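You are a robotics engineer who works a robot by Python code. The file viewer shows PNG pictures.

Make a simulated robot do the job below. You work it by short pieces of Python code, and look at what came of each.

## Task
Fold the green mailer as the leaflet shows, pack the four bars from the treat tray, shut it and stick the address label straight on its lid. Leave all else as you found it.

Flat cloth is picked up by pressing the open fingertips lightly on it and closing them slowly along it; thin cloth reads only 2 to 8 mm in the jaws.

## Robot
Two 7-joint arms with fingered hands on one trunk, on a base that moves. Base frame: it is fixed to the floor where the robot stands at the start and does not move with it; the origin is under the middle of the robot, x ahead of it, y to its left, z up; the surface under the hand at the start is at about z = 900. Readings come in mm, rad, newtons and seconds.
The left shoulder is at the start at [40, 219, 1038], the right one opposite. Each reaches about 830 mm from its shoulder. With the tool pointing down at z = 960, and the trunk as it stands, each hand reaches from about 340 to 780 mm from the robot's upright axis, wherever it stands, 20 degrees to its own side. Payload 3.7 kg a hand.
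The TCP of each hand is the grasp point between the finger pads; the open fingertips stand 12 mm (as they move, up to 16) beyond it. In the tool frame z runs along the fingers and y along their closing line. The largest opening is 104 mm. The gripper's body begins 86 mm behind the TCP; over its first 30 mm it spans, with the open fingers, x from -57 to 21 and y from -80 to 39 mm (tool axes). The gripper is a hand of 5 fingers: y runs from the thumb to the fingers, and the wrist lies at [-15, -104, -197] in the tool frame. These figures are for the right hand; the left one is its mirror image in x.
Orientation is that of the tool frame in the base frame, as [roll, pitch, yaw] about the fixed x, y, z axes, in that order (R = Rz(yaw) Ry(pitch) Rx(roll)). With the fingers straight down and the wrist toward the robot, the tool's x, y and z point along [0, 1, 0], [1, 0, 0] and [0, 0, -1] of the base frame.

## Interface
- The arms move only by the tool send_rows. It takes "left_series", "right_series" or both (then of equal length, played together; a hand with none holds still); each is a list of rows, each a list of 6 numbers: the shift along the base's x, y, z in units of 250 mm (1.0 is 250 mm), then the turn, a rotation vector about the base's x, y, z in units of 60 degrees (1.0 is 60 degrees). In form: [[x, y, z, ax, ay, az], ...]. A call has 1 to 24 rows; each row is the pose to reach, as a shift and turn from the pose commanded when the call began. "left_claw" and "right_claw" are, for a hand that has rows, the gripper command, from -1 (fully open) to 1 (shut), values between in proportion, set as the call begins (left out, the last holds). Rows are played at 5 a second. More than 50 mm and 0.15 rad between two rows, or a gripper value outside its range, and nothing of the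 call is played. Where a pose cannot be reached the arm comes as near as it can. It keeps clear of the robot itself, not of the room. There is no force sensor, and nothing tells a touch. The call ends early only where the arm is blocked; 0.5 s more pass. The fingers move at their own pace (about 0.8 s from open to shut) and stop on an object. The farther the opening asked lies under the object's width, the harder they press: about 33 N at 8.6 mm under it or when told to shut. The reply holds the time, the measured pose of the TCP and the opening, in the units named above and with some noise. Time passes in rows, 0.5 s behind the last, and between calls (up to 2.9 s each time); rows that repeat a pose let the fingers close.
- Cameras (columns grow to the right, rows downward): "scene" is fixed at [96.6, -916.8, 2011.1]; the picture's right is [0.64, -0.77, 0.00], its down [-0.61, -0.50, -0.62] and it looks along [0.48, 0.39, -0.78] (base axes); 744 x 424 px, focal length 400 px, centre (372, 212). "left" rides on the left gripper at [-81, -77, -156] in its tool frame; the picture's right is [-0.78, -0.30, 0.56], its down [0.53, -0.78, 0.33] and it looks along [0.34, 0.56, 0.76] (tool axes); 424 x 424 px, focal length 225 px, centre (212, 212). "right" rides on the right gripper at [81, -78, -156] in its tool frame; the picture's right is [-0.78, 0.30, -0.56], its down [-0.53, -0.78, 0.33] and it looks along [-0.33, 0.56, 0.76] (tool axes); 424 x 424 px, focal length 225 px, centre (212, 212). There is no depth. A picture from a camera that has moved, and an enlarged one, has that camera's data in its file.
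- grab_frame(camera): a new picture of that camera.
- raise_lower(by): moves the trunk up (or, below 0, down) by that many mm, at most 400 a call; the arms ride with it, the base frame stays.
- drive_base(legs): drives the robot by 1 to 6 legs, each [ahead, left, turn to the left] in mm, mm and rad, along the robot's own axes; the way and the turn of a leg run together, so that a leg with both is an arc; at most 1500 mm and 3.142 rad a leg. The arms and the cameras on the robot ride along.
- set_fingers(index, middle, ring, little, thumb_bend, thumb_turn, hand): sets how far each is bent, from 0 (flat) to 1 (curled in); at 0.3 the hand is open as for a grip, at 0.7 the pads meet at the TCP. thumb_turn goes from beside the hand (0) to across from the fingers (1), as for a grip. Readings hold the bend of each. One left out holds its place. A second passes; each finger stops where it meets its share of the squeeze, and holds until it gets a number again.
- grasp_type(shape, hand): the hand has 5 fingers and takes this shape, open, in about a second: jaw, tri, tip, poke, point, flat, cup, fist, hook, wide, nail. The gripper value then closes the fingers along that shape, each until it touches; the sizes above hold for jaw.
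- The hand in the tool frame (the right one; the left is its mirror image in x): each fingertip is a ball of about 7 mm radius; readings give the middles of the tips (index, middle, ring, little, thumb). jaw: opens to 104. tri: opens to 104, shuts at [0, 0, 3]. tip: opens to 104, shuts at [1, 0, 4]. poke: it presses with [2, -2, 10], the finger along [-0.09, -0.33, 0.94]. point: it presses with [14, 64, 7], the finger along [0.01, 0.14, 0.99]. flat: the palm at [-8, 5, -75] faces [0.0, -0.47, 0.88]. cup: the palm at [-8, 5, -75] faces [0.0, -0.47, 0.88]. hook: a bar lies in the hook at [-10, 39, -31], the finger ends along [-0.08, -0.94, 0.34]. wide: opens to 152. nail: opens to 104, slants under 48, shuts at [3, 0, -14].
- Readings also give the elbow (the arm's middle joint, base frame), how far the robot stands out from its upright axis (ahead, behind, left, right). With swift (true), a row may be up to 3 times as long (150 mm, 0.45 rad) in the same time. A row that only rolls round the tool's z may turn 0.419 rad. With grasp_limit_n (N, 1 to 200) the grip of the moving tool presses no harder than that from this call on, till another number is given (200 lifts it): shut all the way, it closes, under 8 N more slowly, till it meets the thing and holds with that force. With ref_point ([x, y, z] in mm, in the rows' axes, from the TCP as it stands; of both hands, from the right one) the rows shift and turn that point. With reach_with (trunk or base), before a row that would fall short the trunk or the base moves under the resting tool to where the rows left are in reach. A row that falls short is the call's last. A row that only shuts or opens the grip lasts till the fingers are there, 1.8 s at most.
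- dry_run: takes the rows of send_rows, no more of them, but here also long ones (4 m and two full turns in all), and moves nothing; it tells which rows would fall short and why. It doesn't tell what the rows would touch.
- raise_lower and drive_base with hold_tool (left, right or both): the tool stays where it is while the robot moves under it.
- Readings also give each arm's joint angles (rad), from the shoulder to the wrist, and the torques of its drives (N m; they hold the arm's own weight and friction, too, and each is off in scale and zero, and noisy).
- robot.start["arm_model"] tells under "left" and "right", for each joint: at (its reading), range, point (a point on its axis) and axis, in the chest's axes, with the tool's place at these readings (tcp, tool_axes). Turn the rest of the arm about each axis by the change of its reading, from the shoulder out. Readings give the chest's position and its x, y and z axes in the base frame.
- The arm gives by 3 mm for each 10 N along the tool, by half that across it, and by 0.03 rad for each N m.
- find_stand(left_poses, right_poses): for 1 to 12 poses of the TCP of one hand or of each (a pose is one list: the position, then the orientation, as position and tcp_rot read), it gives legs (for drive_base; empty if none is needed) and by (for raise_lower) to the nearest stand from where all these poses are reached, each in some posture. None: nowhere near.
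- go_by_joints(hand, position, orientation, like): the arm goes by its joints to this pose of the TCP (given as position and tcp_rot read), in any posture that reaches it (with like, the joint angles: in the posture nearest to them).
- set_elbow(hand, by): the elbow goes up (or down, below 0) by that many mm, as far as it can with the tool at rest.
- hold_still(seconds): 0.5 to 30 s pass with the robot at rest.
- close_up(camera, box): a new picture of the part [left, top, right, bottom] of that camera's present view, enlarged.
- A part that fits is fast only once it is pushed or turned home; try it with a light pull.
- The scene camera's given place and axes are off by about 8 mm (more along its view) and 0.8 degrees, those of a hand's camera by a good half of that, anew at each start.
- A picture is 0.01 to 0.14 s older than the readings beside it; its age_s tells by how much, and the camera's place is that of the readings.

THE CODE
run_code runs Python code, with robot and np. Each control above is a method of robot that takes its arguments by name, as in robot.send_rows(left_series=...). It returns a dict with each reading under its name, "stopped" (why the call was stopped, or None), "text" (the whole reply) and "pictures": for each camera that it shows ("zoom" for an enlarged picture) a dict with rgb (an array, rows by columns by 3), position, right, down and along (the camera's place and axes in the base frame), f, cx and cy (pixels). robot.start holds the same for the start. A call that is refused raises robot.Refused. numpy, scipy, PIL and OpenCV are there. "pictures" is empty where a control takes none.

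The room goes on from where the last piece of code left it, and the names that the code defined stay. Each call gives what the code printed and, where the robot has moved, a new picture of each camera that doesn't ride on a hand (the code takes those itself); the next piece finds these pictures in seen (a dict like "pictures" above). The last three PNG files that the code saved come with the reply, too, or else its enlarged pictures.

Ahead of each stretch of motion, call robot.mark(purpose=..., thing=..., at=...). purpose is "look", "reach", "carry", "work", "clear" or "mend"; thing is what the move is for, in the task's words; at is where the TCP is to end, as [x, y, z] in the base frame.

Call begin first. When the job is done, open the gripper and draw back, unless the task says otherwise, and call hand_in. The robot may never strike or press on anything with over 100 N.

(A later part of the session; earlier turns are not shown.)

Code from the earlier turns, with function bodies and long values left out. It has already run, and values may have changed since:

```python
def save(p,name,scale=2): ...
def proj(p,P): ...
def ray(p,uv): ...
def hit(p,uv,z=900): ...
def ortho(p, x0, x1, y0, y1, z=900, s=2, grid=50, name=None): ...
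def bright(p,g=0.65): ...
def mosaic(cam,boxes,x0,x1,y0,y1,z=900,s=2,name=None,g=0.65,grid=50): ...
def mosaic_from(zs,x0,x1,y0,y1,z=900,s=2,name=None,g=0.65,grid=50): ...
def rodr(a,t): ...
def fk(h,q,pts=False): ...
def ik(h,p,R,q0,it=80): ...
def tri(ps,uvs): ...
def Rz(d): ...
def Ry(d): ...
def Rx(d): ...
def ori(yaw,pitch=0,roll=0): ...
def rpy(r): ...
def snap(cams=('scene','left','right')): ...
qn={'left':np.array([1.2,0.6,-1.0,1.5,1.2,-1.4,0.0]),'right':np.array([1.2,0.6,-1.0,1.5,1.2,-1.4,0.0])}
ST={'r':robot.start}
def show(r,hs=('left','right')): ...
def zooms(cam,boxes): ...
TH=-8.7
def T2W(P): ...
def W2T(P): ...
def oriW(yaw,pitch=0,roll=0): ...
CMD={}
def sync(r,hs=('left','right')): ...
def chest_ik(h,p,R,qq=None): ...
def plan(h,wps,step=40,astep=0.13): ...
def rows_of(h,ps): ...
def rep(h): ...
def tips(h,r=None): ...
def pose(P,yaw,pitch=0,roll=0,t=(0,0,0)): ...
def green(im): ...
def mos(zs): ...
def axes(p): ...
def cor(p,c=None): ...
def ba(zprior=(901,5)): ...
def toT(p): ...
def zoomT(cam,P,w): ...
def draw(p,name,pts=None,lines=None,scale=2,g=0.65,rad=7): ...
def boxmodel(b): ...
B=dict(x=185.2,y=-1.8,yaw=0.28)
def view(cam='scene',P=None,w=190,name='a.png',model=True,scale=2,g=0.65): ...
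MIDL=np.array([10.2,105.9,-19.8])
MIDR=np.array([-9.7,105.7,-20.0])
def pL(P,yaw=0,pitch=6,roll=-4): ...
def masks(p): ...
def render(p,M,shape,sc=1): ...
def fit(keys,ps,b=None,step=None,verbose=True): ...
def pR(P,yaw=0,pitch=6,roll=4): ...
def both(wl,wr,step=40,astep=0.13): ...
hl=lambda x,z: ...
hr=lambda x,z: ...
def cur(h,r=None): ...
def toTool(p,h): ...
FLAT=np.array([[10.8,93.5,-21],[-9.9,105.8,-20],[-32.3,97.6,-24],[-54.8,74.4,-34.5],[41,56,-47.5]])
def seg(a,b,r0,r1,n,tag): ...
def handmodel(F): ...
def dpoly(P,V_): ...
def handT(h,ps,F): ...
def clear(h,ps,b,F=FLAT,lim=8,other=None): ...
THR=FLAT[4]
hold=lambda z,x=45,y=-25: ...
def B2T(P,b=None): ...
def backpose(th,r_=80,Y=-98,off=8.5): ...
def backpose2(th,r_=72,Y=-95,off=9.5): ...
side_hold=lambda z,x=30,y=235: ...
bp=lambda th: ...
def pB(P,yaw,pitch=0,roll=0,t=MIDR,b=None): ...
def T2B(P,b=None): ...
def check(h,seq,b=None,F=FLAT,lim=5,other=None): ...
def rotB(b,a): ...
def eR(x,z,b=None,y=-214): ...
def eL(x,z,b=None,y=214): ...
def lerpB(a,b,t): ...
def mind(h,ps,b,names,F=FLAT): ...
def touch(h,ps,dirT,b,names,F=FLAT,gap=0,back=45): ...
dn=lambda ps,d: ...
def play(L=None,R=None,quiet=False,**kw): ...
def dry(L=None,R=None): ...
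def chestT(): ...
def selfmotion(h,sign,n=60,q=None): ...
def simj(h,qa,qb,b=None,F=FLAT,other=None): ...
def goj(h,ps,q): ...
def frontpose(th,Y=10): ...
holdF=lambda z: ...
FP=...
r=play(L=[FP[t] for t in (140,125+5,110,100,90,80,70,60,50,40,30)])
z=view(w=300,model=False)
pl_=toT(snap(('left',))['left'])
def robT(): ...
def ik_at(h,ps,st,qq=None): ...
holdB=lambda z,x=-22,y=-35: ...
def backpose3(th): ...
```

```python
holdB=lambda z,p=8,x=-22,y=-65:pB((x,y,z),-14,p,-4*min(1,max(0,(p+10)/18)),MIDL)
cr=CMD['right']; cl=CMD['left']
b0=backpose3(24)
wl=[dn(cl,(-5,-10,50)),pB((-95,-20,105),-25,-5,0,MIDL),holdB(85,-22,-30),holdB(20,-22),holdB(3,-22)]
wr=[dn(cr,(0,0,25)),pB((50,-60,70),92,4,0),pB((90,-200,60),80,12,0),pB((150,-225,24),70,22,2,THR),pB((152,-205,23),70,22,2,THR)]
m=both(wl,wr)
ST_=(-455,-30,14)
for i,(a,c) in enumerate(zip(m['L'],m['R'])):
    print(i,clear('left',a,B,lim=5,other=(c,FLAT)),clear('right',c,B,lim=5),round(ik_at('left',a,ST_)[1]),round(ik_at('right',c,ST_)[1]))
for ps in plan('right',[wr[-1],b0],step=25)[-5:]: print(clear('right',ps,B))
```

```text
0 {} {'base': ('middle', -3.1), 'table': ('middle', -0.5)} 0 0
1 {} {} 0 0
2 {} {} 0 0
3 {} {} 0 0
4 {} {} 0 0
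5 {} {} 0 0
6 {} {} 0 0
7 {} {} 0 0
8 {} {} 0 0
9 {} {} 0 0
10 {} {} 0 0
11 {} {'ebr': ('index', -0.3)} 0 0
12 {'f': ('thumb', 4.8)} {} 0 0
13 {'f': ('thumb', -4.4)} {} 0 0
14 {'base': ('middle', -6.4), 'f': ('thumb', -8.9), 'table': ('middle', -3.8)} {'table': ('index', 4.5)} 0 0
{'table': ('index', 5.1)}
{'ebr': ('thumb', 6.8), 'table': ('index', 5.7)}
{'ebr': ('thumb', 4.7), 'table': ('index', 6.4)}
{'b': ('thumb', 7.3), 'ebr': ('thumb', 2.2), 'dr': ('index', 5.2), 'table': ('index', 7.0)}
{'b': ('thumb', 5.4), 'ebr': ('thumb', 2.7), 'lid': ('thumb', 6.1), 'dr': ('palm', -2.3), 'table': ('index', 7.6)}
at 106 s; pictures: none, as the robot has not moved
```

```python
def leg_to(x,y,hd):
    X,Y,H_,_=robT(); dh=hd-H_; d=np.array([x-X,y-Y,0])@Rz(H_+dh/2)
    k=1 if abs(dh)<1e-3 else np.radians(dh/2)/np.sin(np.radians(dh/2))
    return [float(d[0]*k),float(d[1]*k),float(np.radians(dh))]
robot.mark(purpose='reach',thing='back wall of the green mailer',at=b0[0].round().tolist())
r=robot.drive_base(legs=[leg_to(-452,-30,14)],hold_tool='both'); show(r); rep('left'); rep('right'); print(robT())
sync(r,['left'])
wl=[dn(cl,(-5,-10,50)),pB((-95,-20,105),-25,-5,0,MIDL),holdB(85,-24,-26),holdB(20,-24),holdB(9,-24),holdB(1,-24)]
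wr=[dn(cr,(0,0,30)),pB((45,-70,70),92,4,0),pB((75,-235,60),80,12,0),pB((146,-245,26),70,22,2,THR),pB((150,-225,23),70,22,2,THR),pB((152,-205,22),70,23,2,THR)]
m=both(wl,wr)
if dry(**m):
    r=play(**m); print(T2B(tips('left')),T2B(tips('right')))
    z=view(w=300,model=False); fit(['x','y','yaw','b','lid'],[z],step={'x':2,'y':2,'yaw':1,'b':3,'lid':3}); view(w=300)
    draw(toT(snap(('right',))['right']),'r.png',lines=list(boxmodel(B).values()))
```

```text
t 108.3 stopped: None
  left [261.2, -221.2, 868.7] [2.836, -0.044, 0.565] w 0.0 q [0.405, 0.894, -0.848, 2.229, 0.934, -0.754, -0.112]
  right [455.4, -458.5, 875.9] [3.029, -0.022, 3.004] w 96.1 q [0.85, 0.632, -0.705, 1.286, 1.566, -1.325, -1.014]
left t 108.3 T [-116.3  126.7  -31.3] err [ 0.3 -0.5 -0.4] rot [-0.2 -0.1  0.1] w 0.0 tq [7.61, 3.94, 4.63, 4.19, 0.14, 1.03, 0.14]
right t 108.3 T [111.6 -78.5 -24.1] err [-0.2  1.4  8.9] rot [ 2.5 -0.7 -0.3] w 96.1 tq [7.87, 4.09, -0.84, 0.58, -1.68, -1.33, -0.09]
(np.float64(-453.4125138154495), np.float64(-29.118590548905804), np.float64(13.967049723592735), np.float64(287.9000000000001))
every row is in reach
left t 112.6 T [-44.5 -25.3  29.7] err [ 0.4 -2.   3.7] rot [-0.3 -1.7  0.1] w 0.0 tq [11.67, -0.53, 4.27, 0.87, 0.11, 0.09, 0.16]
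   q [1.323, 0.063, -1.405, 1.602, 1.127, -1.557, 0.843]
right t 112.6 T [ 225.  -266.2  -34.7] err [ 0.7  1.6 10.2] rot [ 2.  -1.5 -0.4] w 96.1 tq [14.21, 7.27, 4.39, 4.4, 0.91, 0.24, -0.01]
   q [0.787, 0.742, -0.379, 0.726, 1.864, -1.187, -1.417]
[[ -30.34  -86.61   16.79]
 [ -19.77  -66.5     7.55]
 [ -22.46  -43.84   14.44]
 [ -29.75  -19.     35.49]
 [ -66.87 -108.3    51.1 ]] [[ 194.16 -172.61   29.21]
 [ 218.77 -169.21   27.67]
 [ 237.32 -185.74   27.46]
 [ 248.7  -217.85   25.46]
 [ 152.43 -205.09   34.38]]
fit 4261 {'x': 87.5, 'y': 5.0, 'yaw': -9.1, 'tilt': 0, 'b': 28.8, 'dr': 0, 'lid': 8.1, 'f': 83.8}
at 113 s; pictures: scene, a.png, r.png
```

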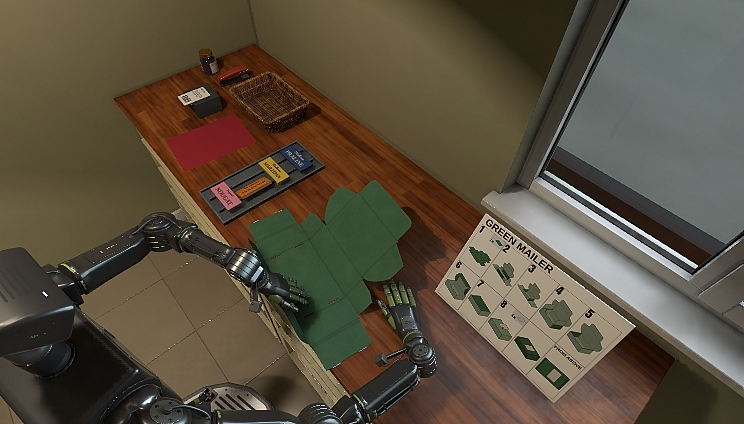

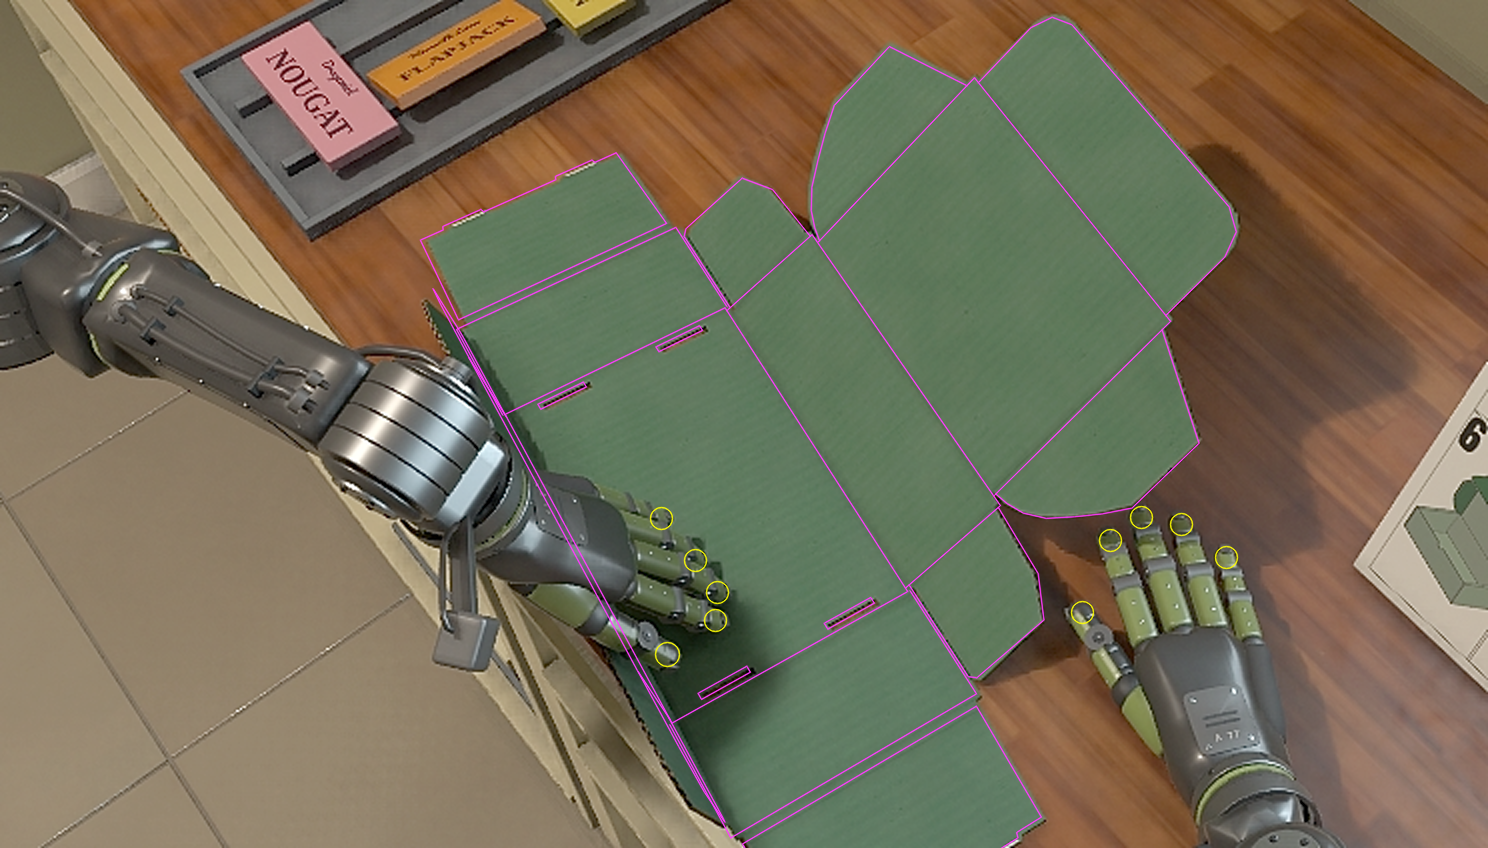

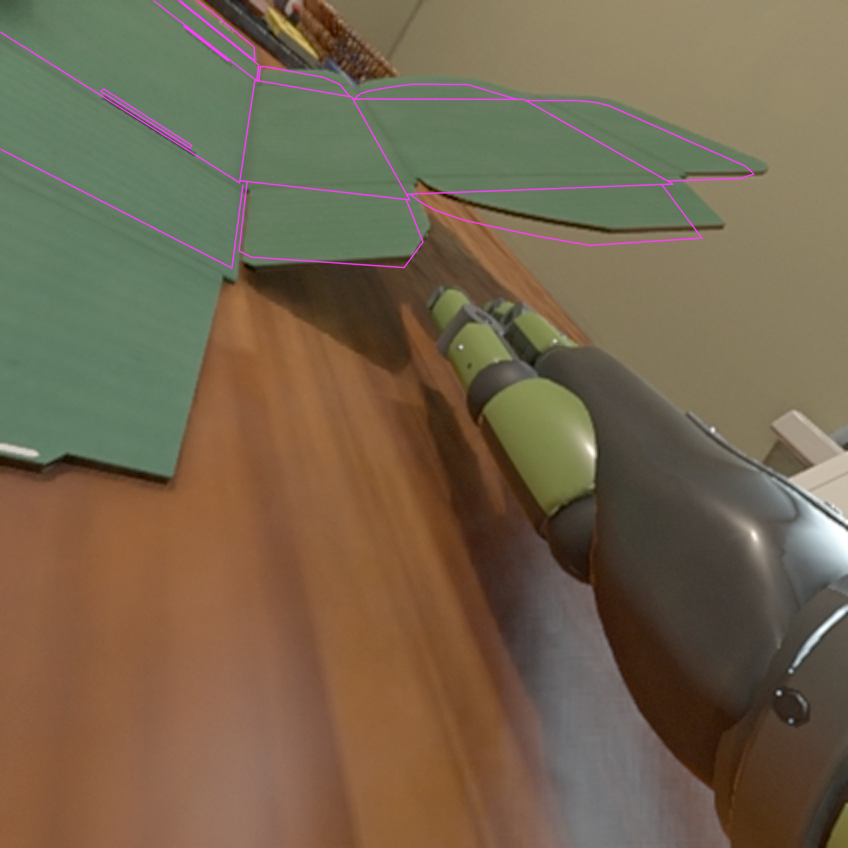

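```python
sync(ST['r'],['right']); B.update(b=34,lid=1,x=88,y=6)
Lp=[holdB(z,p) for z,p in ((1,-18),(0,-12),(-1,-6),(-3,0),(-5,4),(-7,8))]
Rr=plan('right',[pB((152,-195,23),70,23,2,THR),backpose3(24)],step=25)
robot.mark(purpose='work',thing='back wall of the green mailer',at=backpose3(157)[0].round().tolist())
r=play(L=Lp,R=Rr); print(T2B(tips('left')))
Rr=[backpose3(t) for t in (29,35,42,50,58,66,74,82,90,98,106,114,122,130)]
if ST['ok'] and dry(R=Rr+[backpose3(t) for t in (140,150,158)]):
    r=play(R=Rr); rep('left')
    B.update(b=128,f=30,lid=2); z=view(w=300,model=False); fit(['x','y','yaw','b','lid','f'],[z],step={'x':2,'y':2,'yaw':1,'b':3,'lid':3,'f':5}); view(w=300)
    draw(toT(snap(('right',))['right']),'r.png',lines=list(boxmodel(B).values()))
```

```text
left t 114.3 T [-41.1 -26.2 -32.6] err [ 1.5 -1.   8. ] rot [-0.7 -2.2 -0.1] w 0.0 tq [7.24, 0.68, 1.64, 0.89, 0.85, -0.4, 0.12]
   q [1.051, 0.33, -1.557, 1.976, 0.361, -1.14, 1.136]
right t 114.3 T [ 245.7 -156.8  -41.9] err [-1.2  0.6  0.7] rot [-0.3 -0.3 -0.2] w 96.1 tq [16.24, 4.94, 3.66, 4.88, 0.97, 0.28, 0.06]
   q [0.925, 0.538, -0.471, 0.627, 1.733, -1.127, -1.347]
[[ -35.89  -84.05   11.63]
 [ -18.28  -65.59    8.58]
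 [ -24.35  -43.22    9.04]
 [ -41.18  -14.15   14.38]
 [ -85.87 -100.52   26.18]]
every row is in reach
right t 117.6 T [ 160.4 -142.3   12.3] err [-1.4  1.6 -1.1] rot [ 0.4 -0.   0. ] w 96.1 tq [14.59, 4.22, 5.38, 2.94, 0.5, 0.06, -0.09]
   q [0.897, 0.74, -0.648, 1.236, 1.62, -1.316, -1.194]
left t 117.6 T [-41.1 -26.8 -32.4] err [ 1.4 -1.6  8.2] rot [-0.9 -2.6 -0.1] w 0.0 tq [6.21, 0.37, 0.13, 0.77, 1.52, -0.84, 0.14]
fit 970 {'x': 89.1, 'y': 1.2, 'yaw': -8.8, 'tilt': 0, 'b': 130.1, 'dr': 0, 'lid': 4.5, 'f': 26.6}
at 118 s; pictures: scene, a.png, r.png
```

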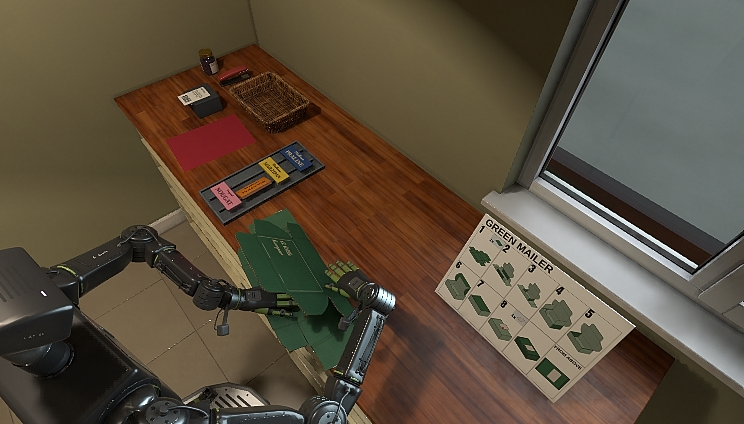

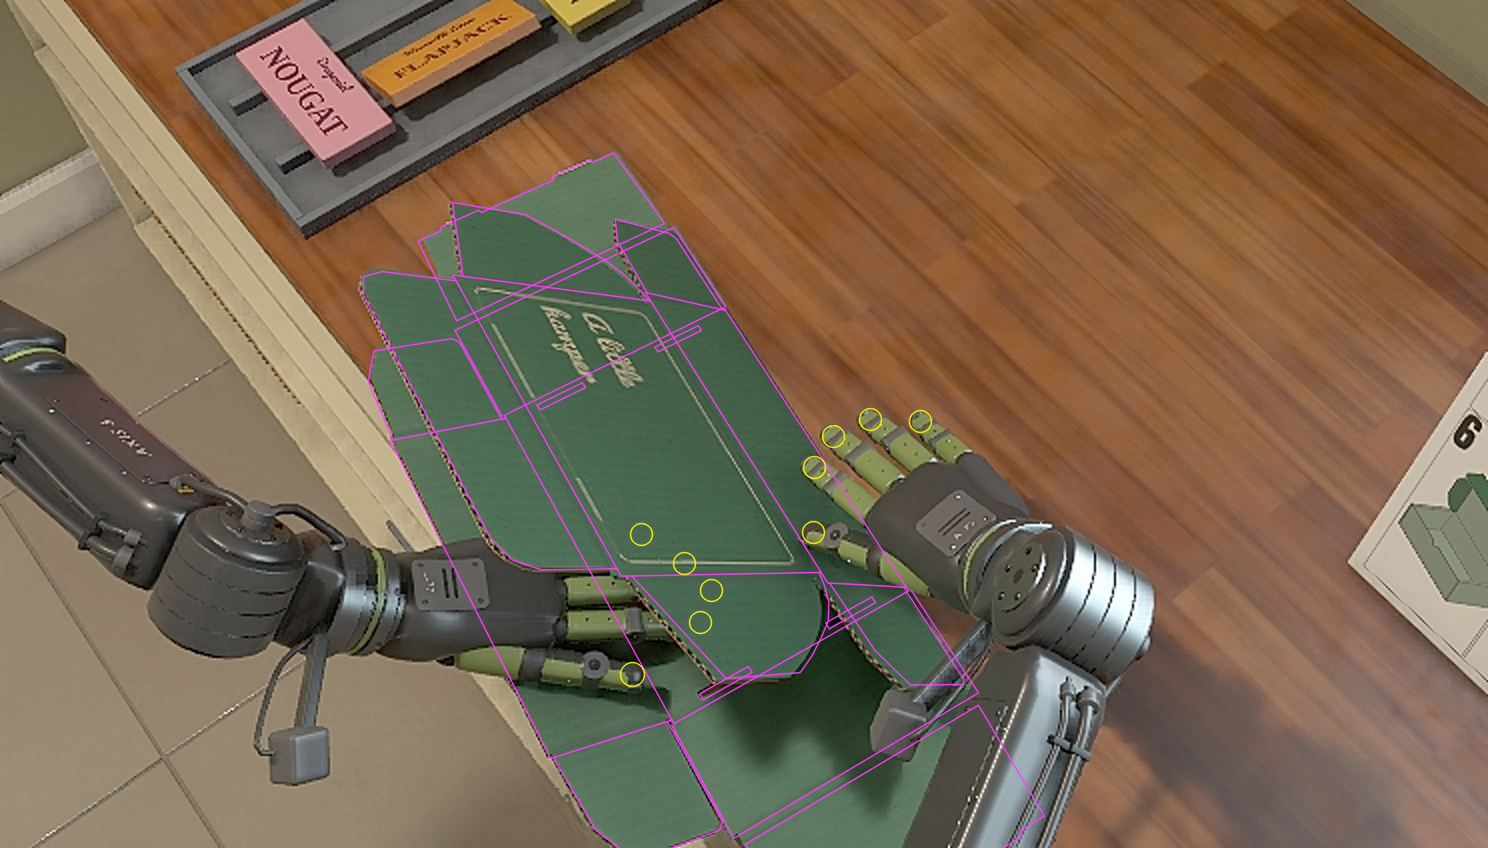

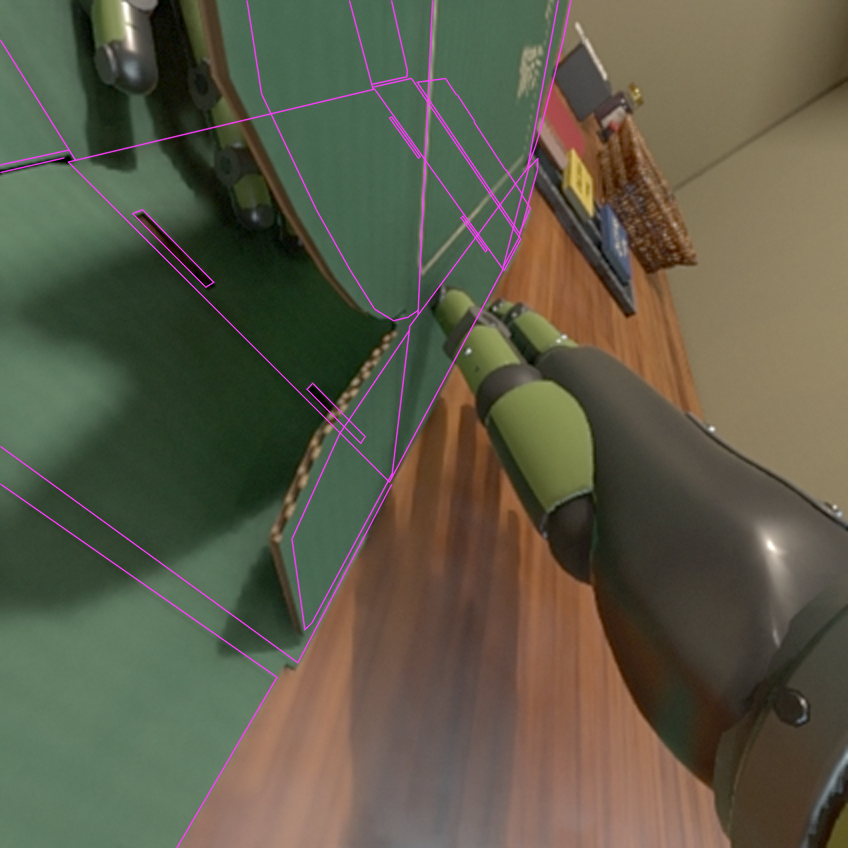

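```python
r=play(R=[backpose3(t) for t in (137,144,151,158)]); rep('left')
B.update(b=155,lid=-6); z=view(w=300,model=False); pr_=toT(snap(('right',))['right']); view(w=300,name='b.png'); draw(pr_,'r.png',lines=list(boxmodel(B).values()))
r=robot.hold_still(seconds=5); ST['r']=r
r=play(R=[backpose3(t) for t in (150,140,130,120,110,100,90,80,72)]); rep('left')
B.update(b=88,lid=0); z=view(w=300,model=False); fit(['x','y','yaw','b','lid'],[z],step={'x':2,'y':2,'yaw':1,'b':6,'lid':3}); view(w=300)
print(mind('right',CMD['right'],B,['b','lid']))
```

```text
right t 119.1 T [ 148.7 -148.9    8.9] err [ 2.2 -0.7  8.3] rot [ 2.2  0.6 -0.7] w 96.1 tq [4.06, 3.5, -1.53, 3.36, -0.23, -1.67, -0.6]
   q [0.656, 0.899, -0.581, 1.573, 1.559, -0.963, -1.141]
left t 119.1 T [-40.6 -27.1 -32.3] err [ 2.  -1.9  8.3] rot [-0.8 -2.8  0. ] w 0.0 tq [6.14, 0.15, -0.08, 1.31, 1.88, -0.64, 0.03]
right t 126.5 T [ 219.1 -161.2   15.1] err [-1.1 -0.7 -2.1] rot [ 0.1 -0.1  0.1] w 96.1 tq [17.25, 3.23, 4.06, 4.36, 0.74, 0.37, 0.13]
   q [1.114, 0.579, -0.658, 0.686, 1.656, -1.403, -1.33]
left t 126.5 T [-41.6 -27.3 -31.7] err [ 0.9 -2.1  8.9] rot [-0.9 -3.  -0.4] w 0.0 tq [6.77, 1.12, 0.82, -0.33, 1.22, -0.8, 0.14]
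fit 3684 {'x': 88.6, 'y': 1.7, 'yaw': -9.8, 'tilt': 0, 'b': 74.0, 'dr': 0, 'lid': 8.1, 'f': 26.6}
(np.float64(5.589380333628254), 'lid:thumb')
at 126 s; pictures: scene, b.png, r.png, a.png
```

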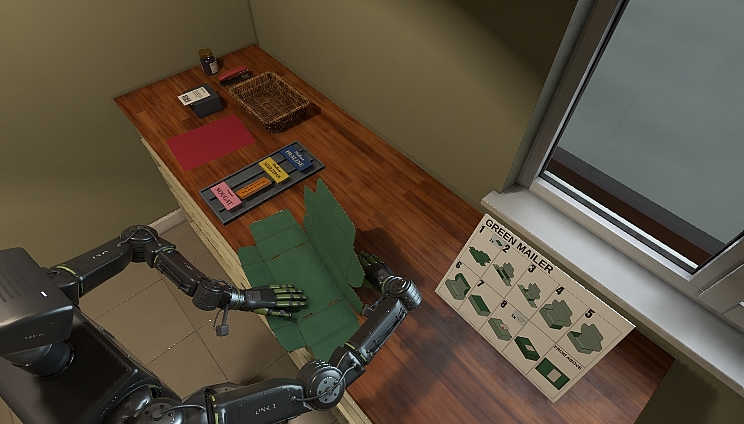

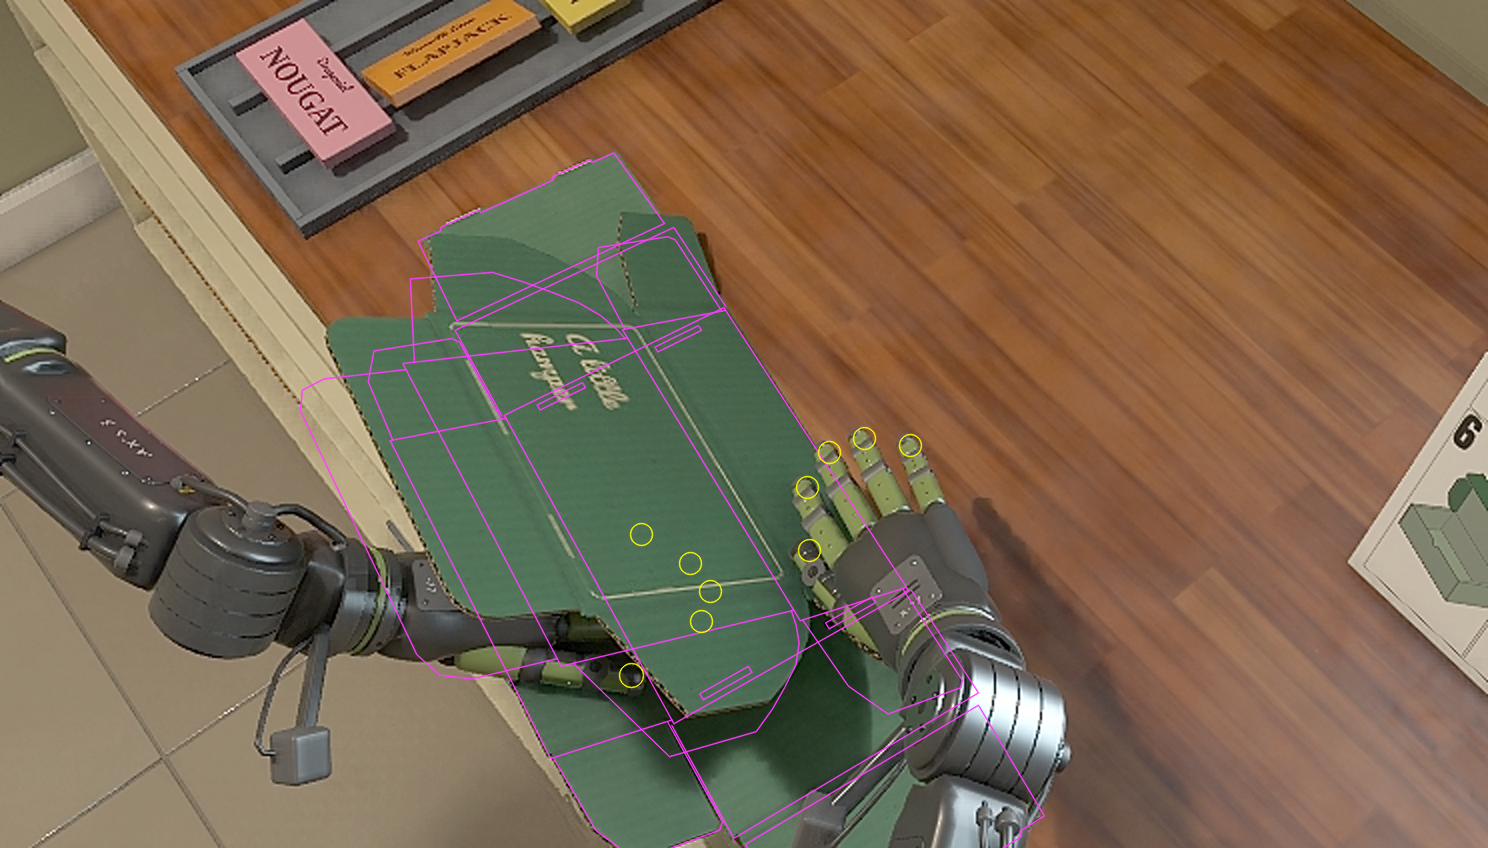

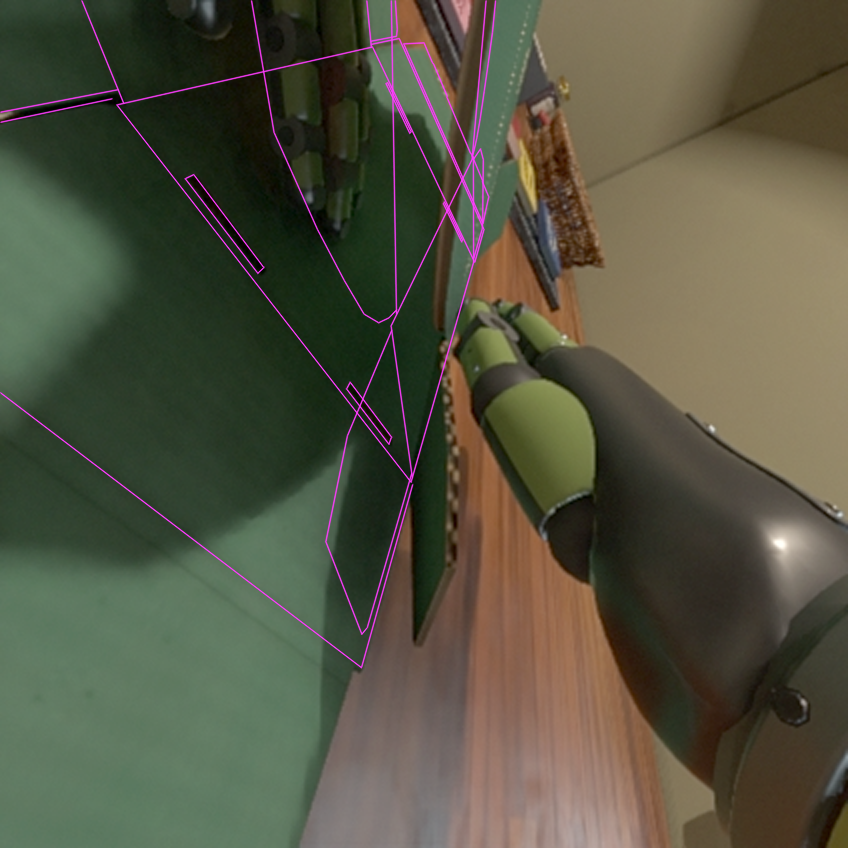

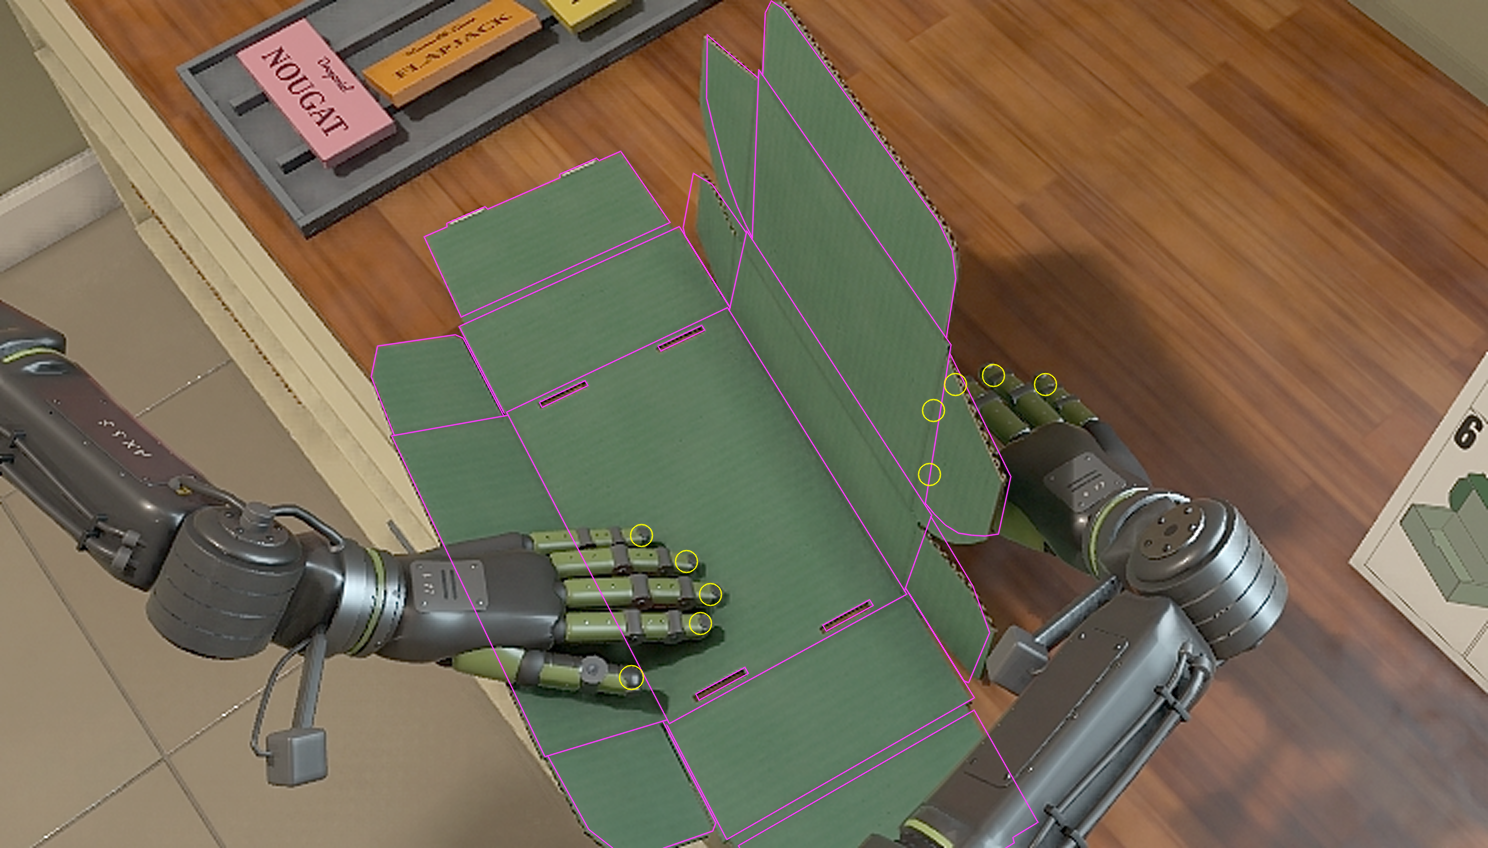

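```python
B.update(b=81,lid=0,ebl=-10,ebr=-10,yaw=-9.2); z=view(w=300,model=False); pr_=toT(snap(('right',))['right']); pl_=toT(snap(('left',))['left'])
fit(['x','y','yaw','b','lid','ebl','ebr'],[z],step={'x':2,'y':2,'yaw':.5,'b':2,'lid':2,'ebl':5,'ebr':5}); view(w=300)
draw(pr_,'r.png',lines=list(boxmodel(B).values())); draw(pl_,'l.png',lines=list(boxmodel(B).values()))
print(mind('right',CMD['right'],B,['b','lid']))
```

```text
fit 2616 {'x': 88.1, 'y': -0.5, 'yaw': -10.0, 'tilt': 0, 'b': 80.5, 'dr': 0, 'lid': -0.9, 'f': 26.6, 'ebl': -7.8, 'ebr': -7.2}
(np.float64(14.833028009122923), 'lid:thumb')
at 126 s; pictures: a.png, r.png, l.png
```

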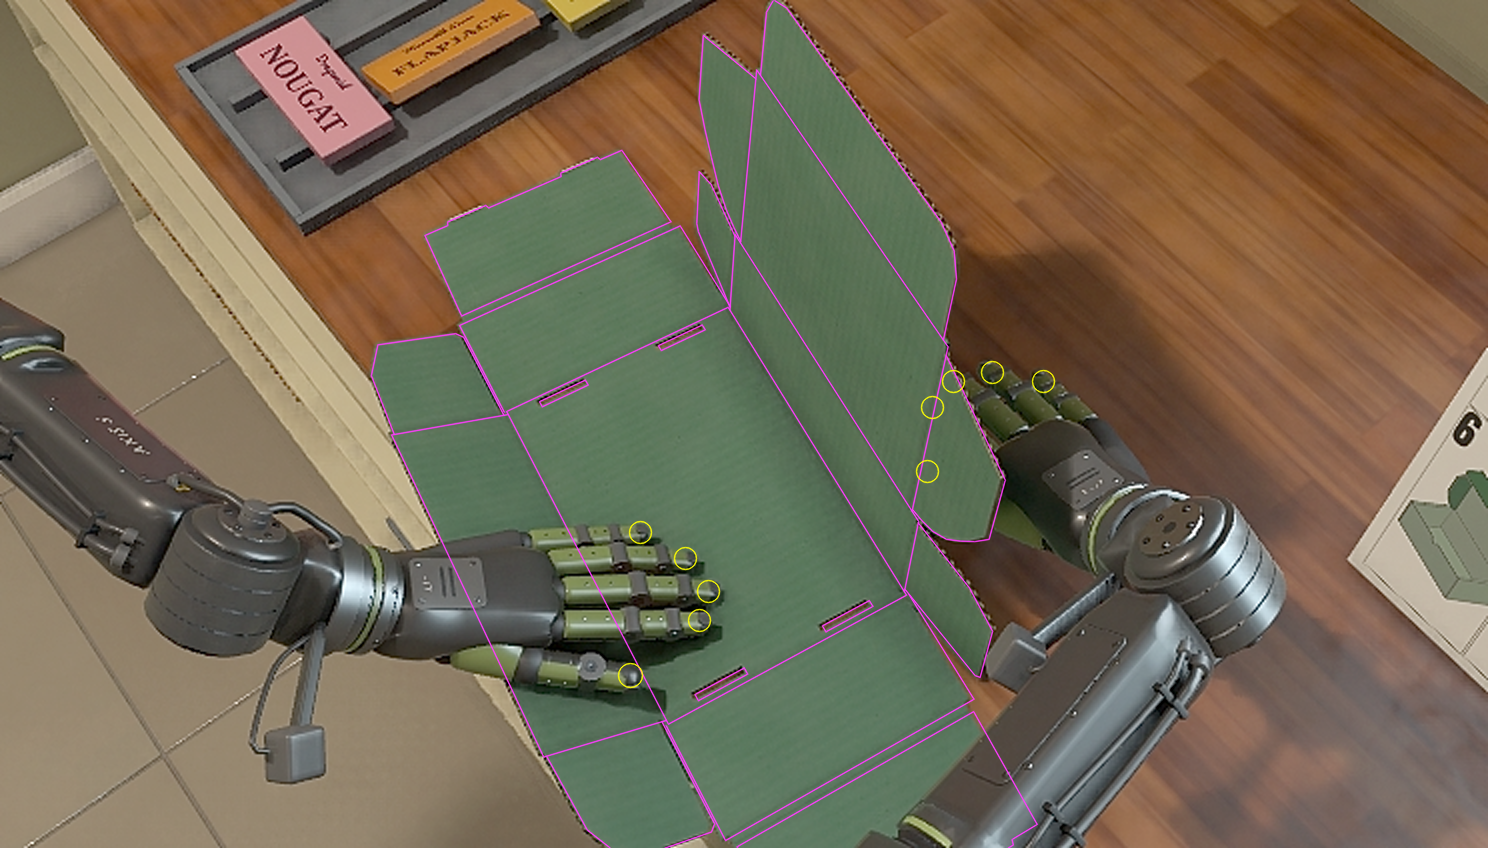

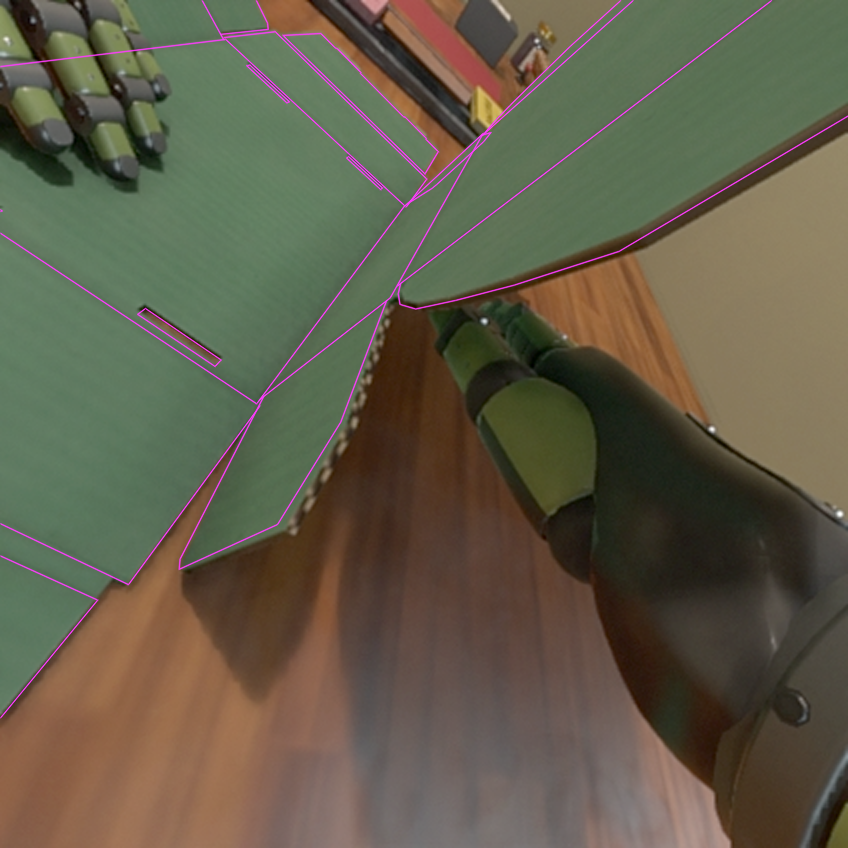

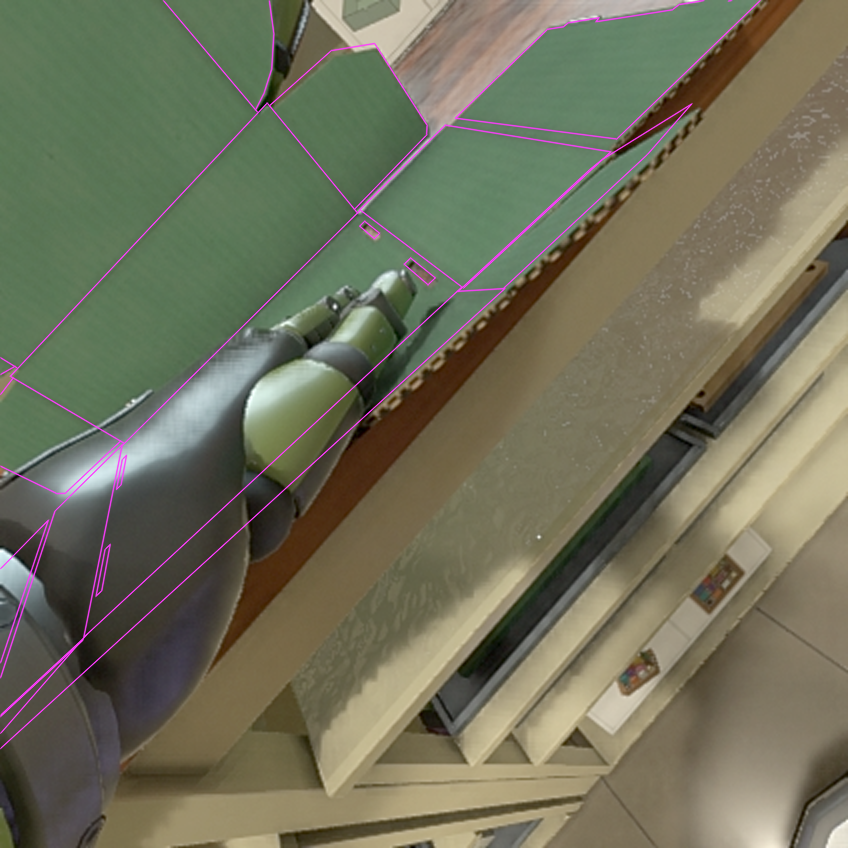

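```python
robot.mark(purpose='work',thing='back wall of the green mailer',at=backpose3(140)[0].round().tolist())
r=play(R=[backpose3(t) for t in (82,92,102,112,122,130,136,140)]); rep('left')
b1=dict(B,b=137,lid=2,ebl=-15,ebr=-15); z=view(w=300,model=False); fit(['b','lid'],[z],b=b1,step={'b':2,'lid':2})
r=robot.hold_still(seconds=20); ST['r']=r; rep('right')
r=play(R=[backpose3(t) for t in (130,120,110,100,90,80,72)]); rep('left')
B.update(b=84,lid=0); z=view(w=300,model=False); fit(['x','y','yaw','b','lid','ebl','ebr'],[z],step={'x':2,'y':2,'yaw':.5,'b':3,'lid':2,'ebl':4,'ebr':4}); view(w=300)
print(mind('right',CMD['right'],B,['b','lid']))
draw(toT(snap(('right',))['right']),'r.png',lines=list(boxmodel(B).values()))
```

```text
right t 128.6 T [ 151.  -151.9    9.8] err [-1.5 -1.1 -0.1] rot [ 0.4  0.  -0.3] w 96.1 tq [12.63, 3.83, 5.1, 3.29, 0.59, 0.13, -0.05]
   q [0.796, 0.829, -0.632, 1.403, 1.607, -1.173, -1.15]
left t 128.6 T [-41.5 -27.4 -30.7] err [ 1.  -2.2  9.9] rot [-1.  -2.9 -0.5] w 0.0 tq [6.66, 1.11, 0.93, -0.16, 1.29, -1.01, 0.18]
fit 1454 {'x': 88.1, 'y': -0.5, 'yaw': -10.0, 'tilt': 0, 'b': 137.2, 'dr': 0, 'lid': 3.5, 'f': 26.6, 'ebl': -15, 'ebr': -15}
right t 148.6 T [ 150.7 -151.9   10.8] err [-1.8 -1.   0.9] rot [ 0.2  0.  -0.3] w 96.1 tq [12.97, 5.3, 5.9, 3.27, 0.58, 0.49, 0.02]
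right t 150.6 T [ 214.5 -164.9   15.8] err [-1.3  0.1 -1.4] rot [-0.  0.  0.] w 96.1 tq [16.73, 4.14, 4.14, 3.95, 0.69, 0.39, 0.06]
   q [1.073, 0.613, -0.651, 0.768, 1.658, -1.382, -1.276]
left t 150.6 T [-41.2 -27.5 -30.8] err [ 1.3 -2.2  9.8] rot [-0.9 -2.8 -0.6] w 0.0 tq [6.77, 1.56, 0.6, 0.07, 1.51, -1.0, 0.15]
fit 2862 {'x': 88.2, 'y': 0.5, 'yaw': -10.0, 'tilt': 0, 'b': 78.7, 'dr': 0, 'lid': 1.5, 'f': 26.6, 'ebl': -8.2, 'ebr': -5.6}
(np.float64(9.845929283920807), 'lid:thumb')
at 151 s; pictures: scene, a.png, r.png
```

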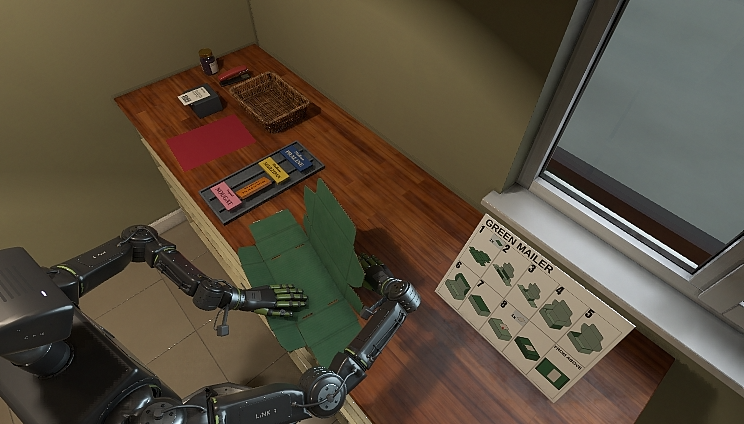

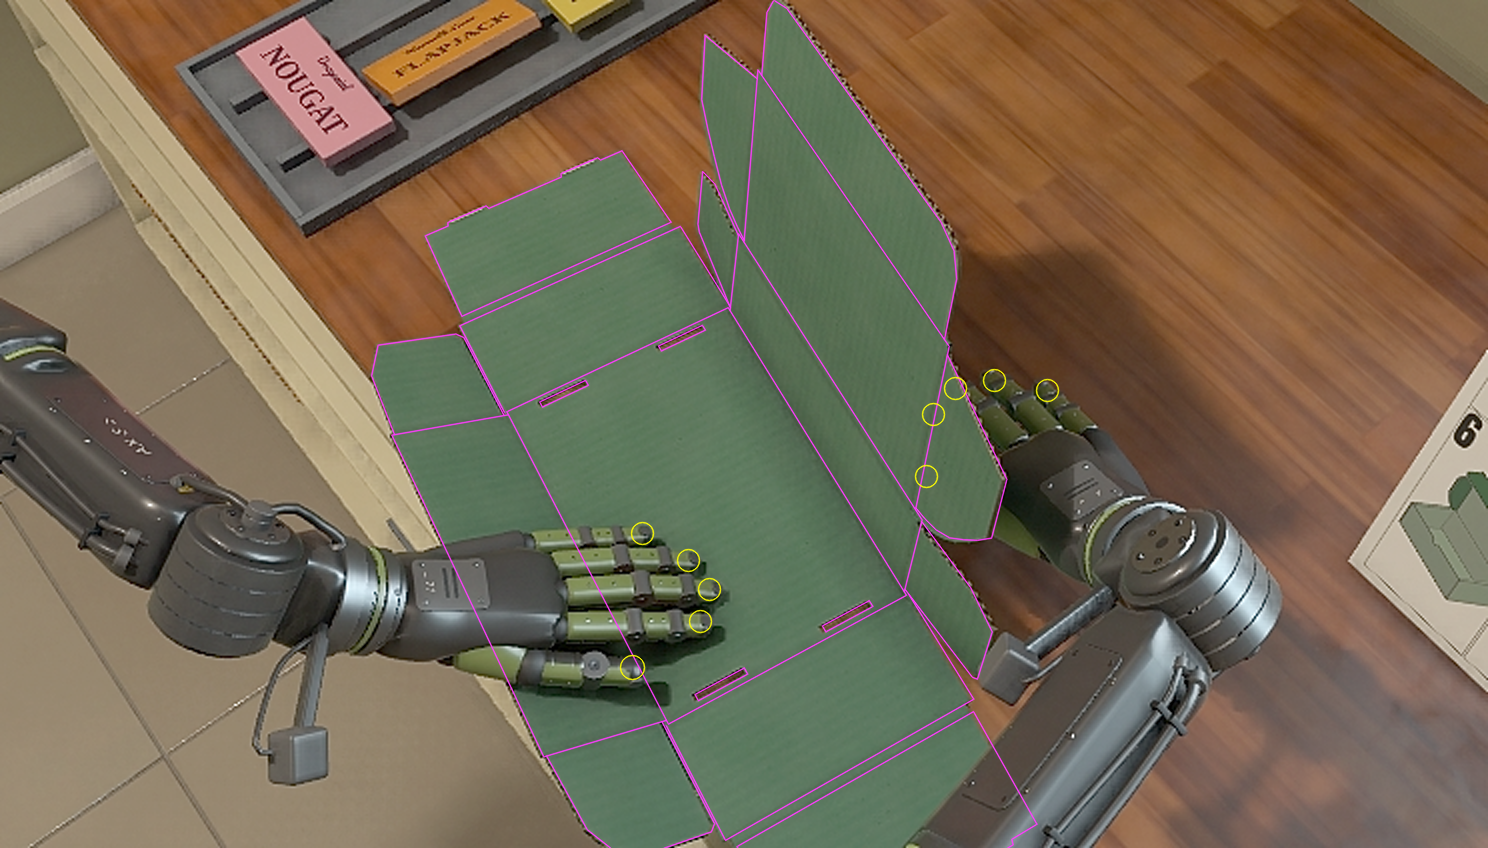

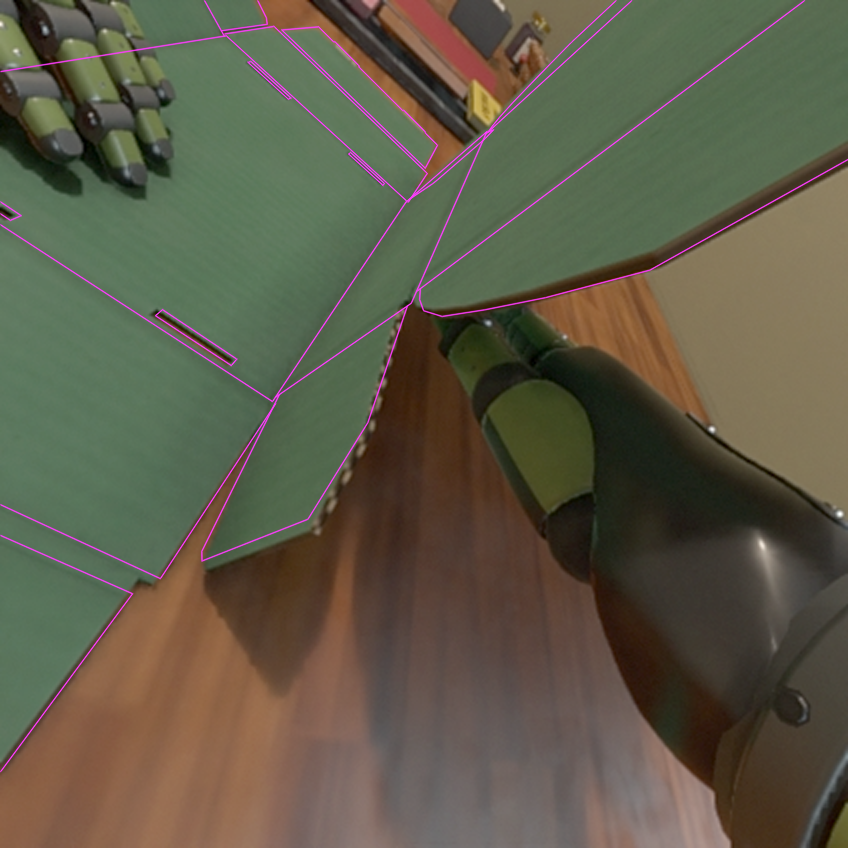

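```python
B.update(b=80,lid=0,ebl=-7,ebr=-7,f=50)
Bt=dict(B,x=30,y=0,yaw=0)
kL=lambda x,z,b=None:pB((x,248,z),-8,-20,0,MIDL,b); kR=lambda x,z,b=None:pB((x,-248,z),14,-20,0,MIDR,b)
wl=[holdB(4,6),holdB(50,-8),pB((-25,-20,115),-14,-15,0,MIDL),pB((20,215,105),-12,-20,0,MIDL),kL(90,30),kL(90,3.5)]
cr=CMD['right']
wr=[dn(cr,(5,-5,0)),pB((135,-150,75),80,8,0,THR),pB((150,-235,60),62,0,0),pB((115,-262,45),35,-12,0),kR(90,28),kR(90,3.5)]
m=both(wl,wr)
for i,(a,c) in enumerate(zip(m['L'],m['R'])):
    x=clear('left',a,dict(B,f=70),lim=5,other=(c,FLAT)),clear('right',c,B,lim=5)
    if x[0] or x[1]: print(i,x)
ts=np.linspace(0,1,9)
pull=dict(L=[kL(81,3.5,lerpB(B,Bt,t)) for t in ts],R=[kR(81,3.5,lerpB(B,Bt,t)) for t in ts])
dry(L=m['L']+pull['L'],R=m['R']+pull['R'])
```

```text
0 ({'base': ('middle', -5.4), 'f': ('index', -10.4), 'table': ('middle', -2.8)}, {})
1 ({'f': ('thumb', -8.6)}, {})
17 ({'il': ('index', -0.7), 'table': ('middle', -3.3)}, {'ir': ('index', -1.0), 'table': ('middle', -3.5)})
every row is in reach
at 151 s; pictures: scene
```

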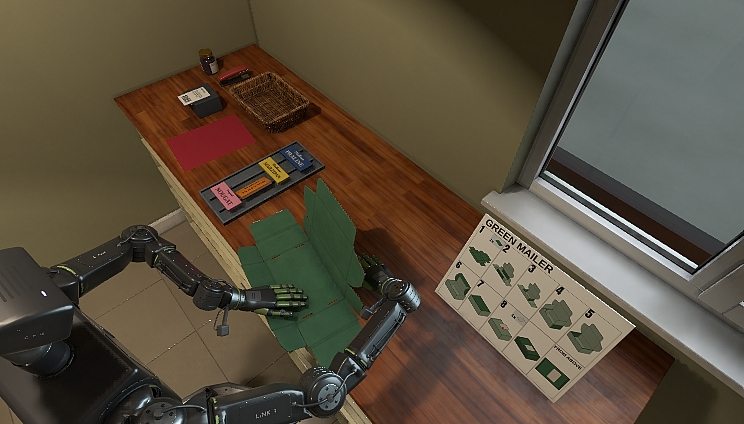

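```python
kL=lambda x,z,b=None:pB((x,248,z),-8,-25,0,MIDL,b); kR=lambda x,z,b=None:pB((x,-248,z),14,-25,0,MIDR,b)
wl=[holdB(0,-24),holdB(60,-24),pB((-25,-20,115),-14,-22,0,MIDL),pB((20,215,105),-12,-24,0,MIDL),kL(92,30),kL(92,14)]
wr=[pB((125,-115,76),86,10,0,THR),pB((135,-150,75),80,8,0,THR),pB((150,-235,60),62,0,0),pB((115,-262,45),35,-15,0),kR(92,28),kR(92,14)]
m=both(wl,wr)
robot.mark(purpose='reach',thing='green mailer',at=kL(90,3.5)[0].round().tolist())
r=play(**m)
B['f']=60; z=view(w=320,model=False); fit(['x','y','yaw','b','f'],[z],step={'x':2,'y':2,'yaw':.5,'b':2,'f':8}); view(w=320)
draw(toT(snap(('left',))['left']),'l.png',lines=list(boxmodel(B).values()))
```

```text
left t 156.2 T [118.5 251.7  40.6] err [-1.   0.4 -0.2] rot [ 0.3 -0.1 -0.2] w 0.0 tq [18.6, -0.11, 4.56, 2.36, 0.16, 0.28, 0.15]
   q [1.408, 0.227, -1.243, 0.749, 1.262, -1.435, -0.079]
right t 156.2 T [  30.6 -256.5   40.2] err [-0.5  0.8 -0.3] rot [-0.3 -0.   0.4] w 96.1 tq [11.05, 6.57, 6.77, 1.72, -0.35, 0.28, -0.01]
   q [0.796, 1.127, -0.703, 1.922, 1.171, -1.656, 0.77]
fit 3378 {'x': 87.4, 'y': 0.1, 'yaw': -10.4, 'tilt': 0, 'b': 78.5, 'dr': 0, 'lid': 0, 'f': 46.1, 'ebl': -7, 'ebr': -7}
at 156 s; pictures: scene, a.png, l.png
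```

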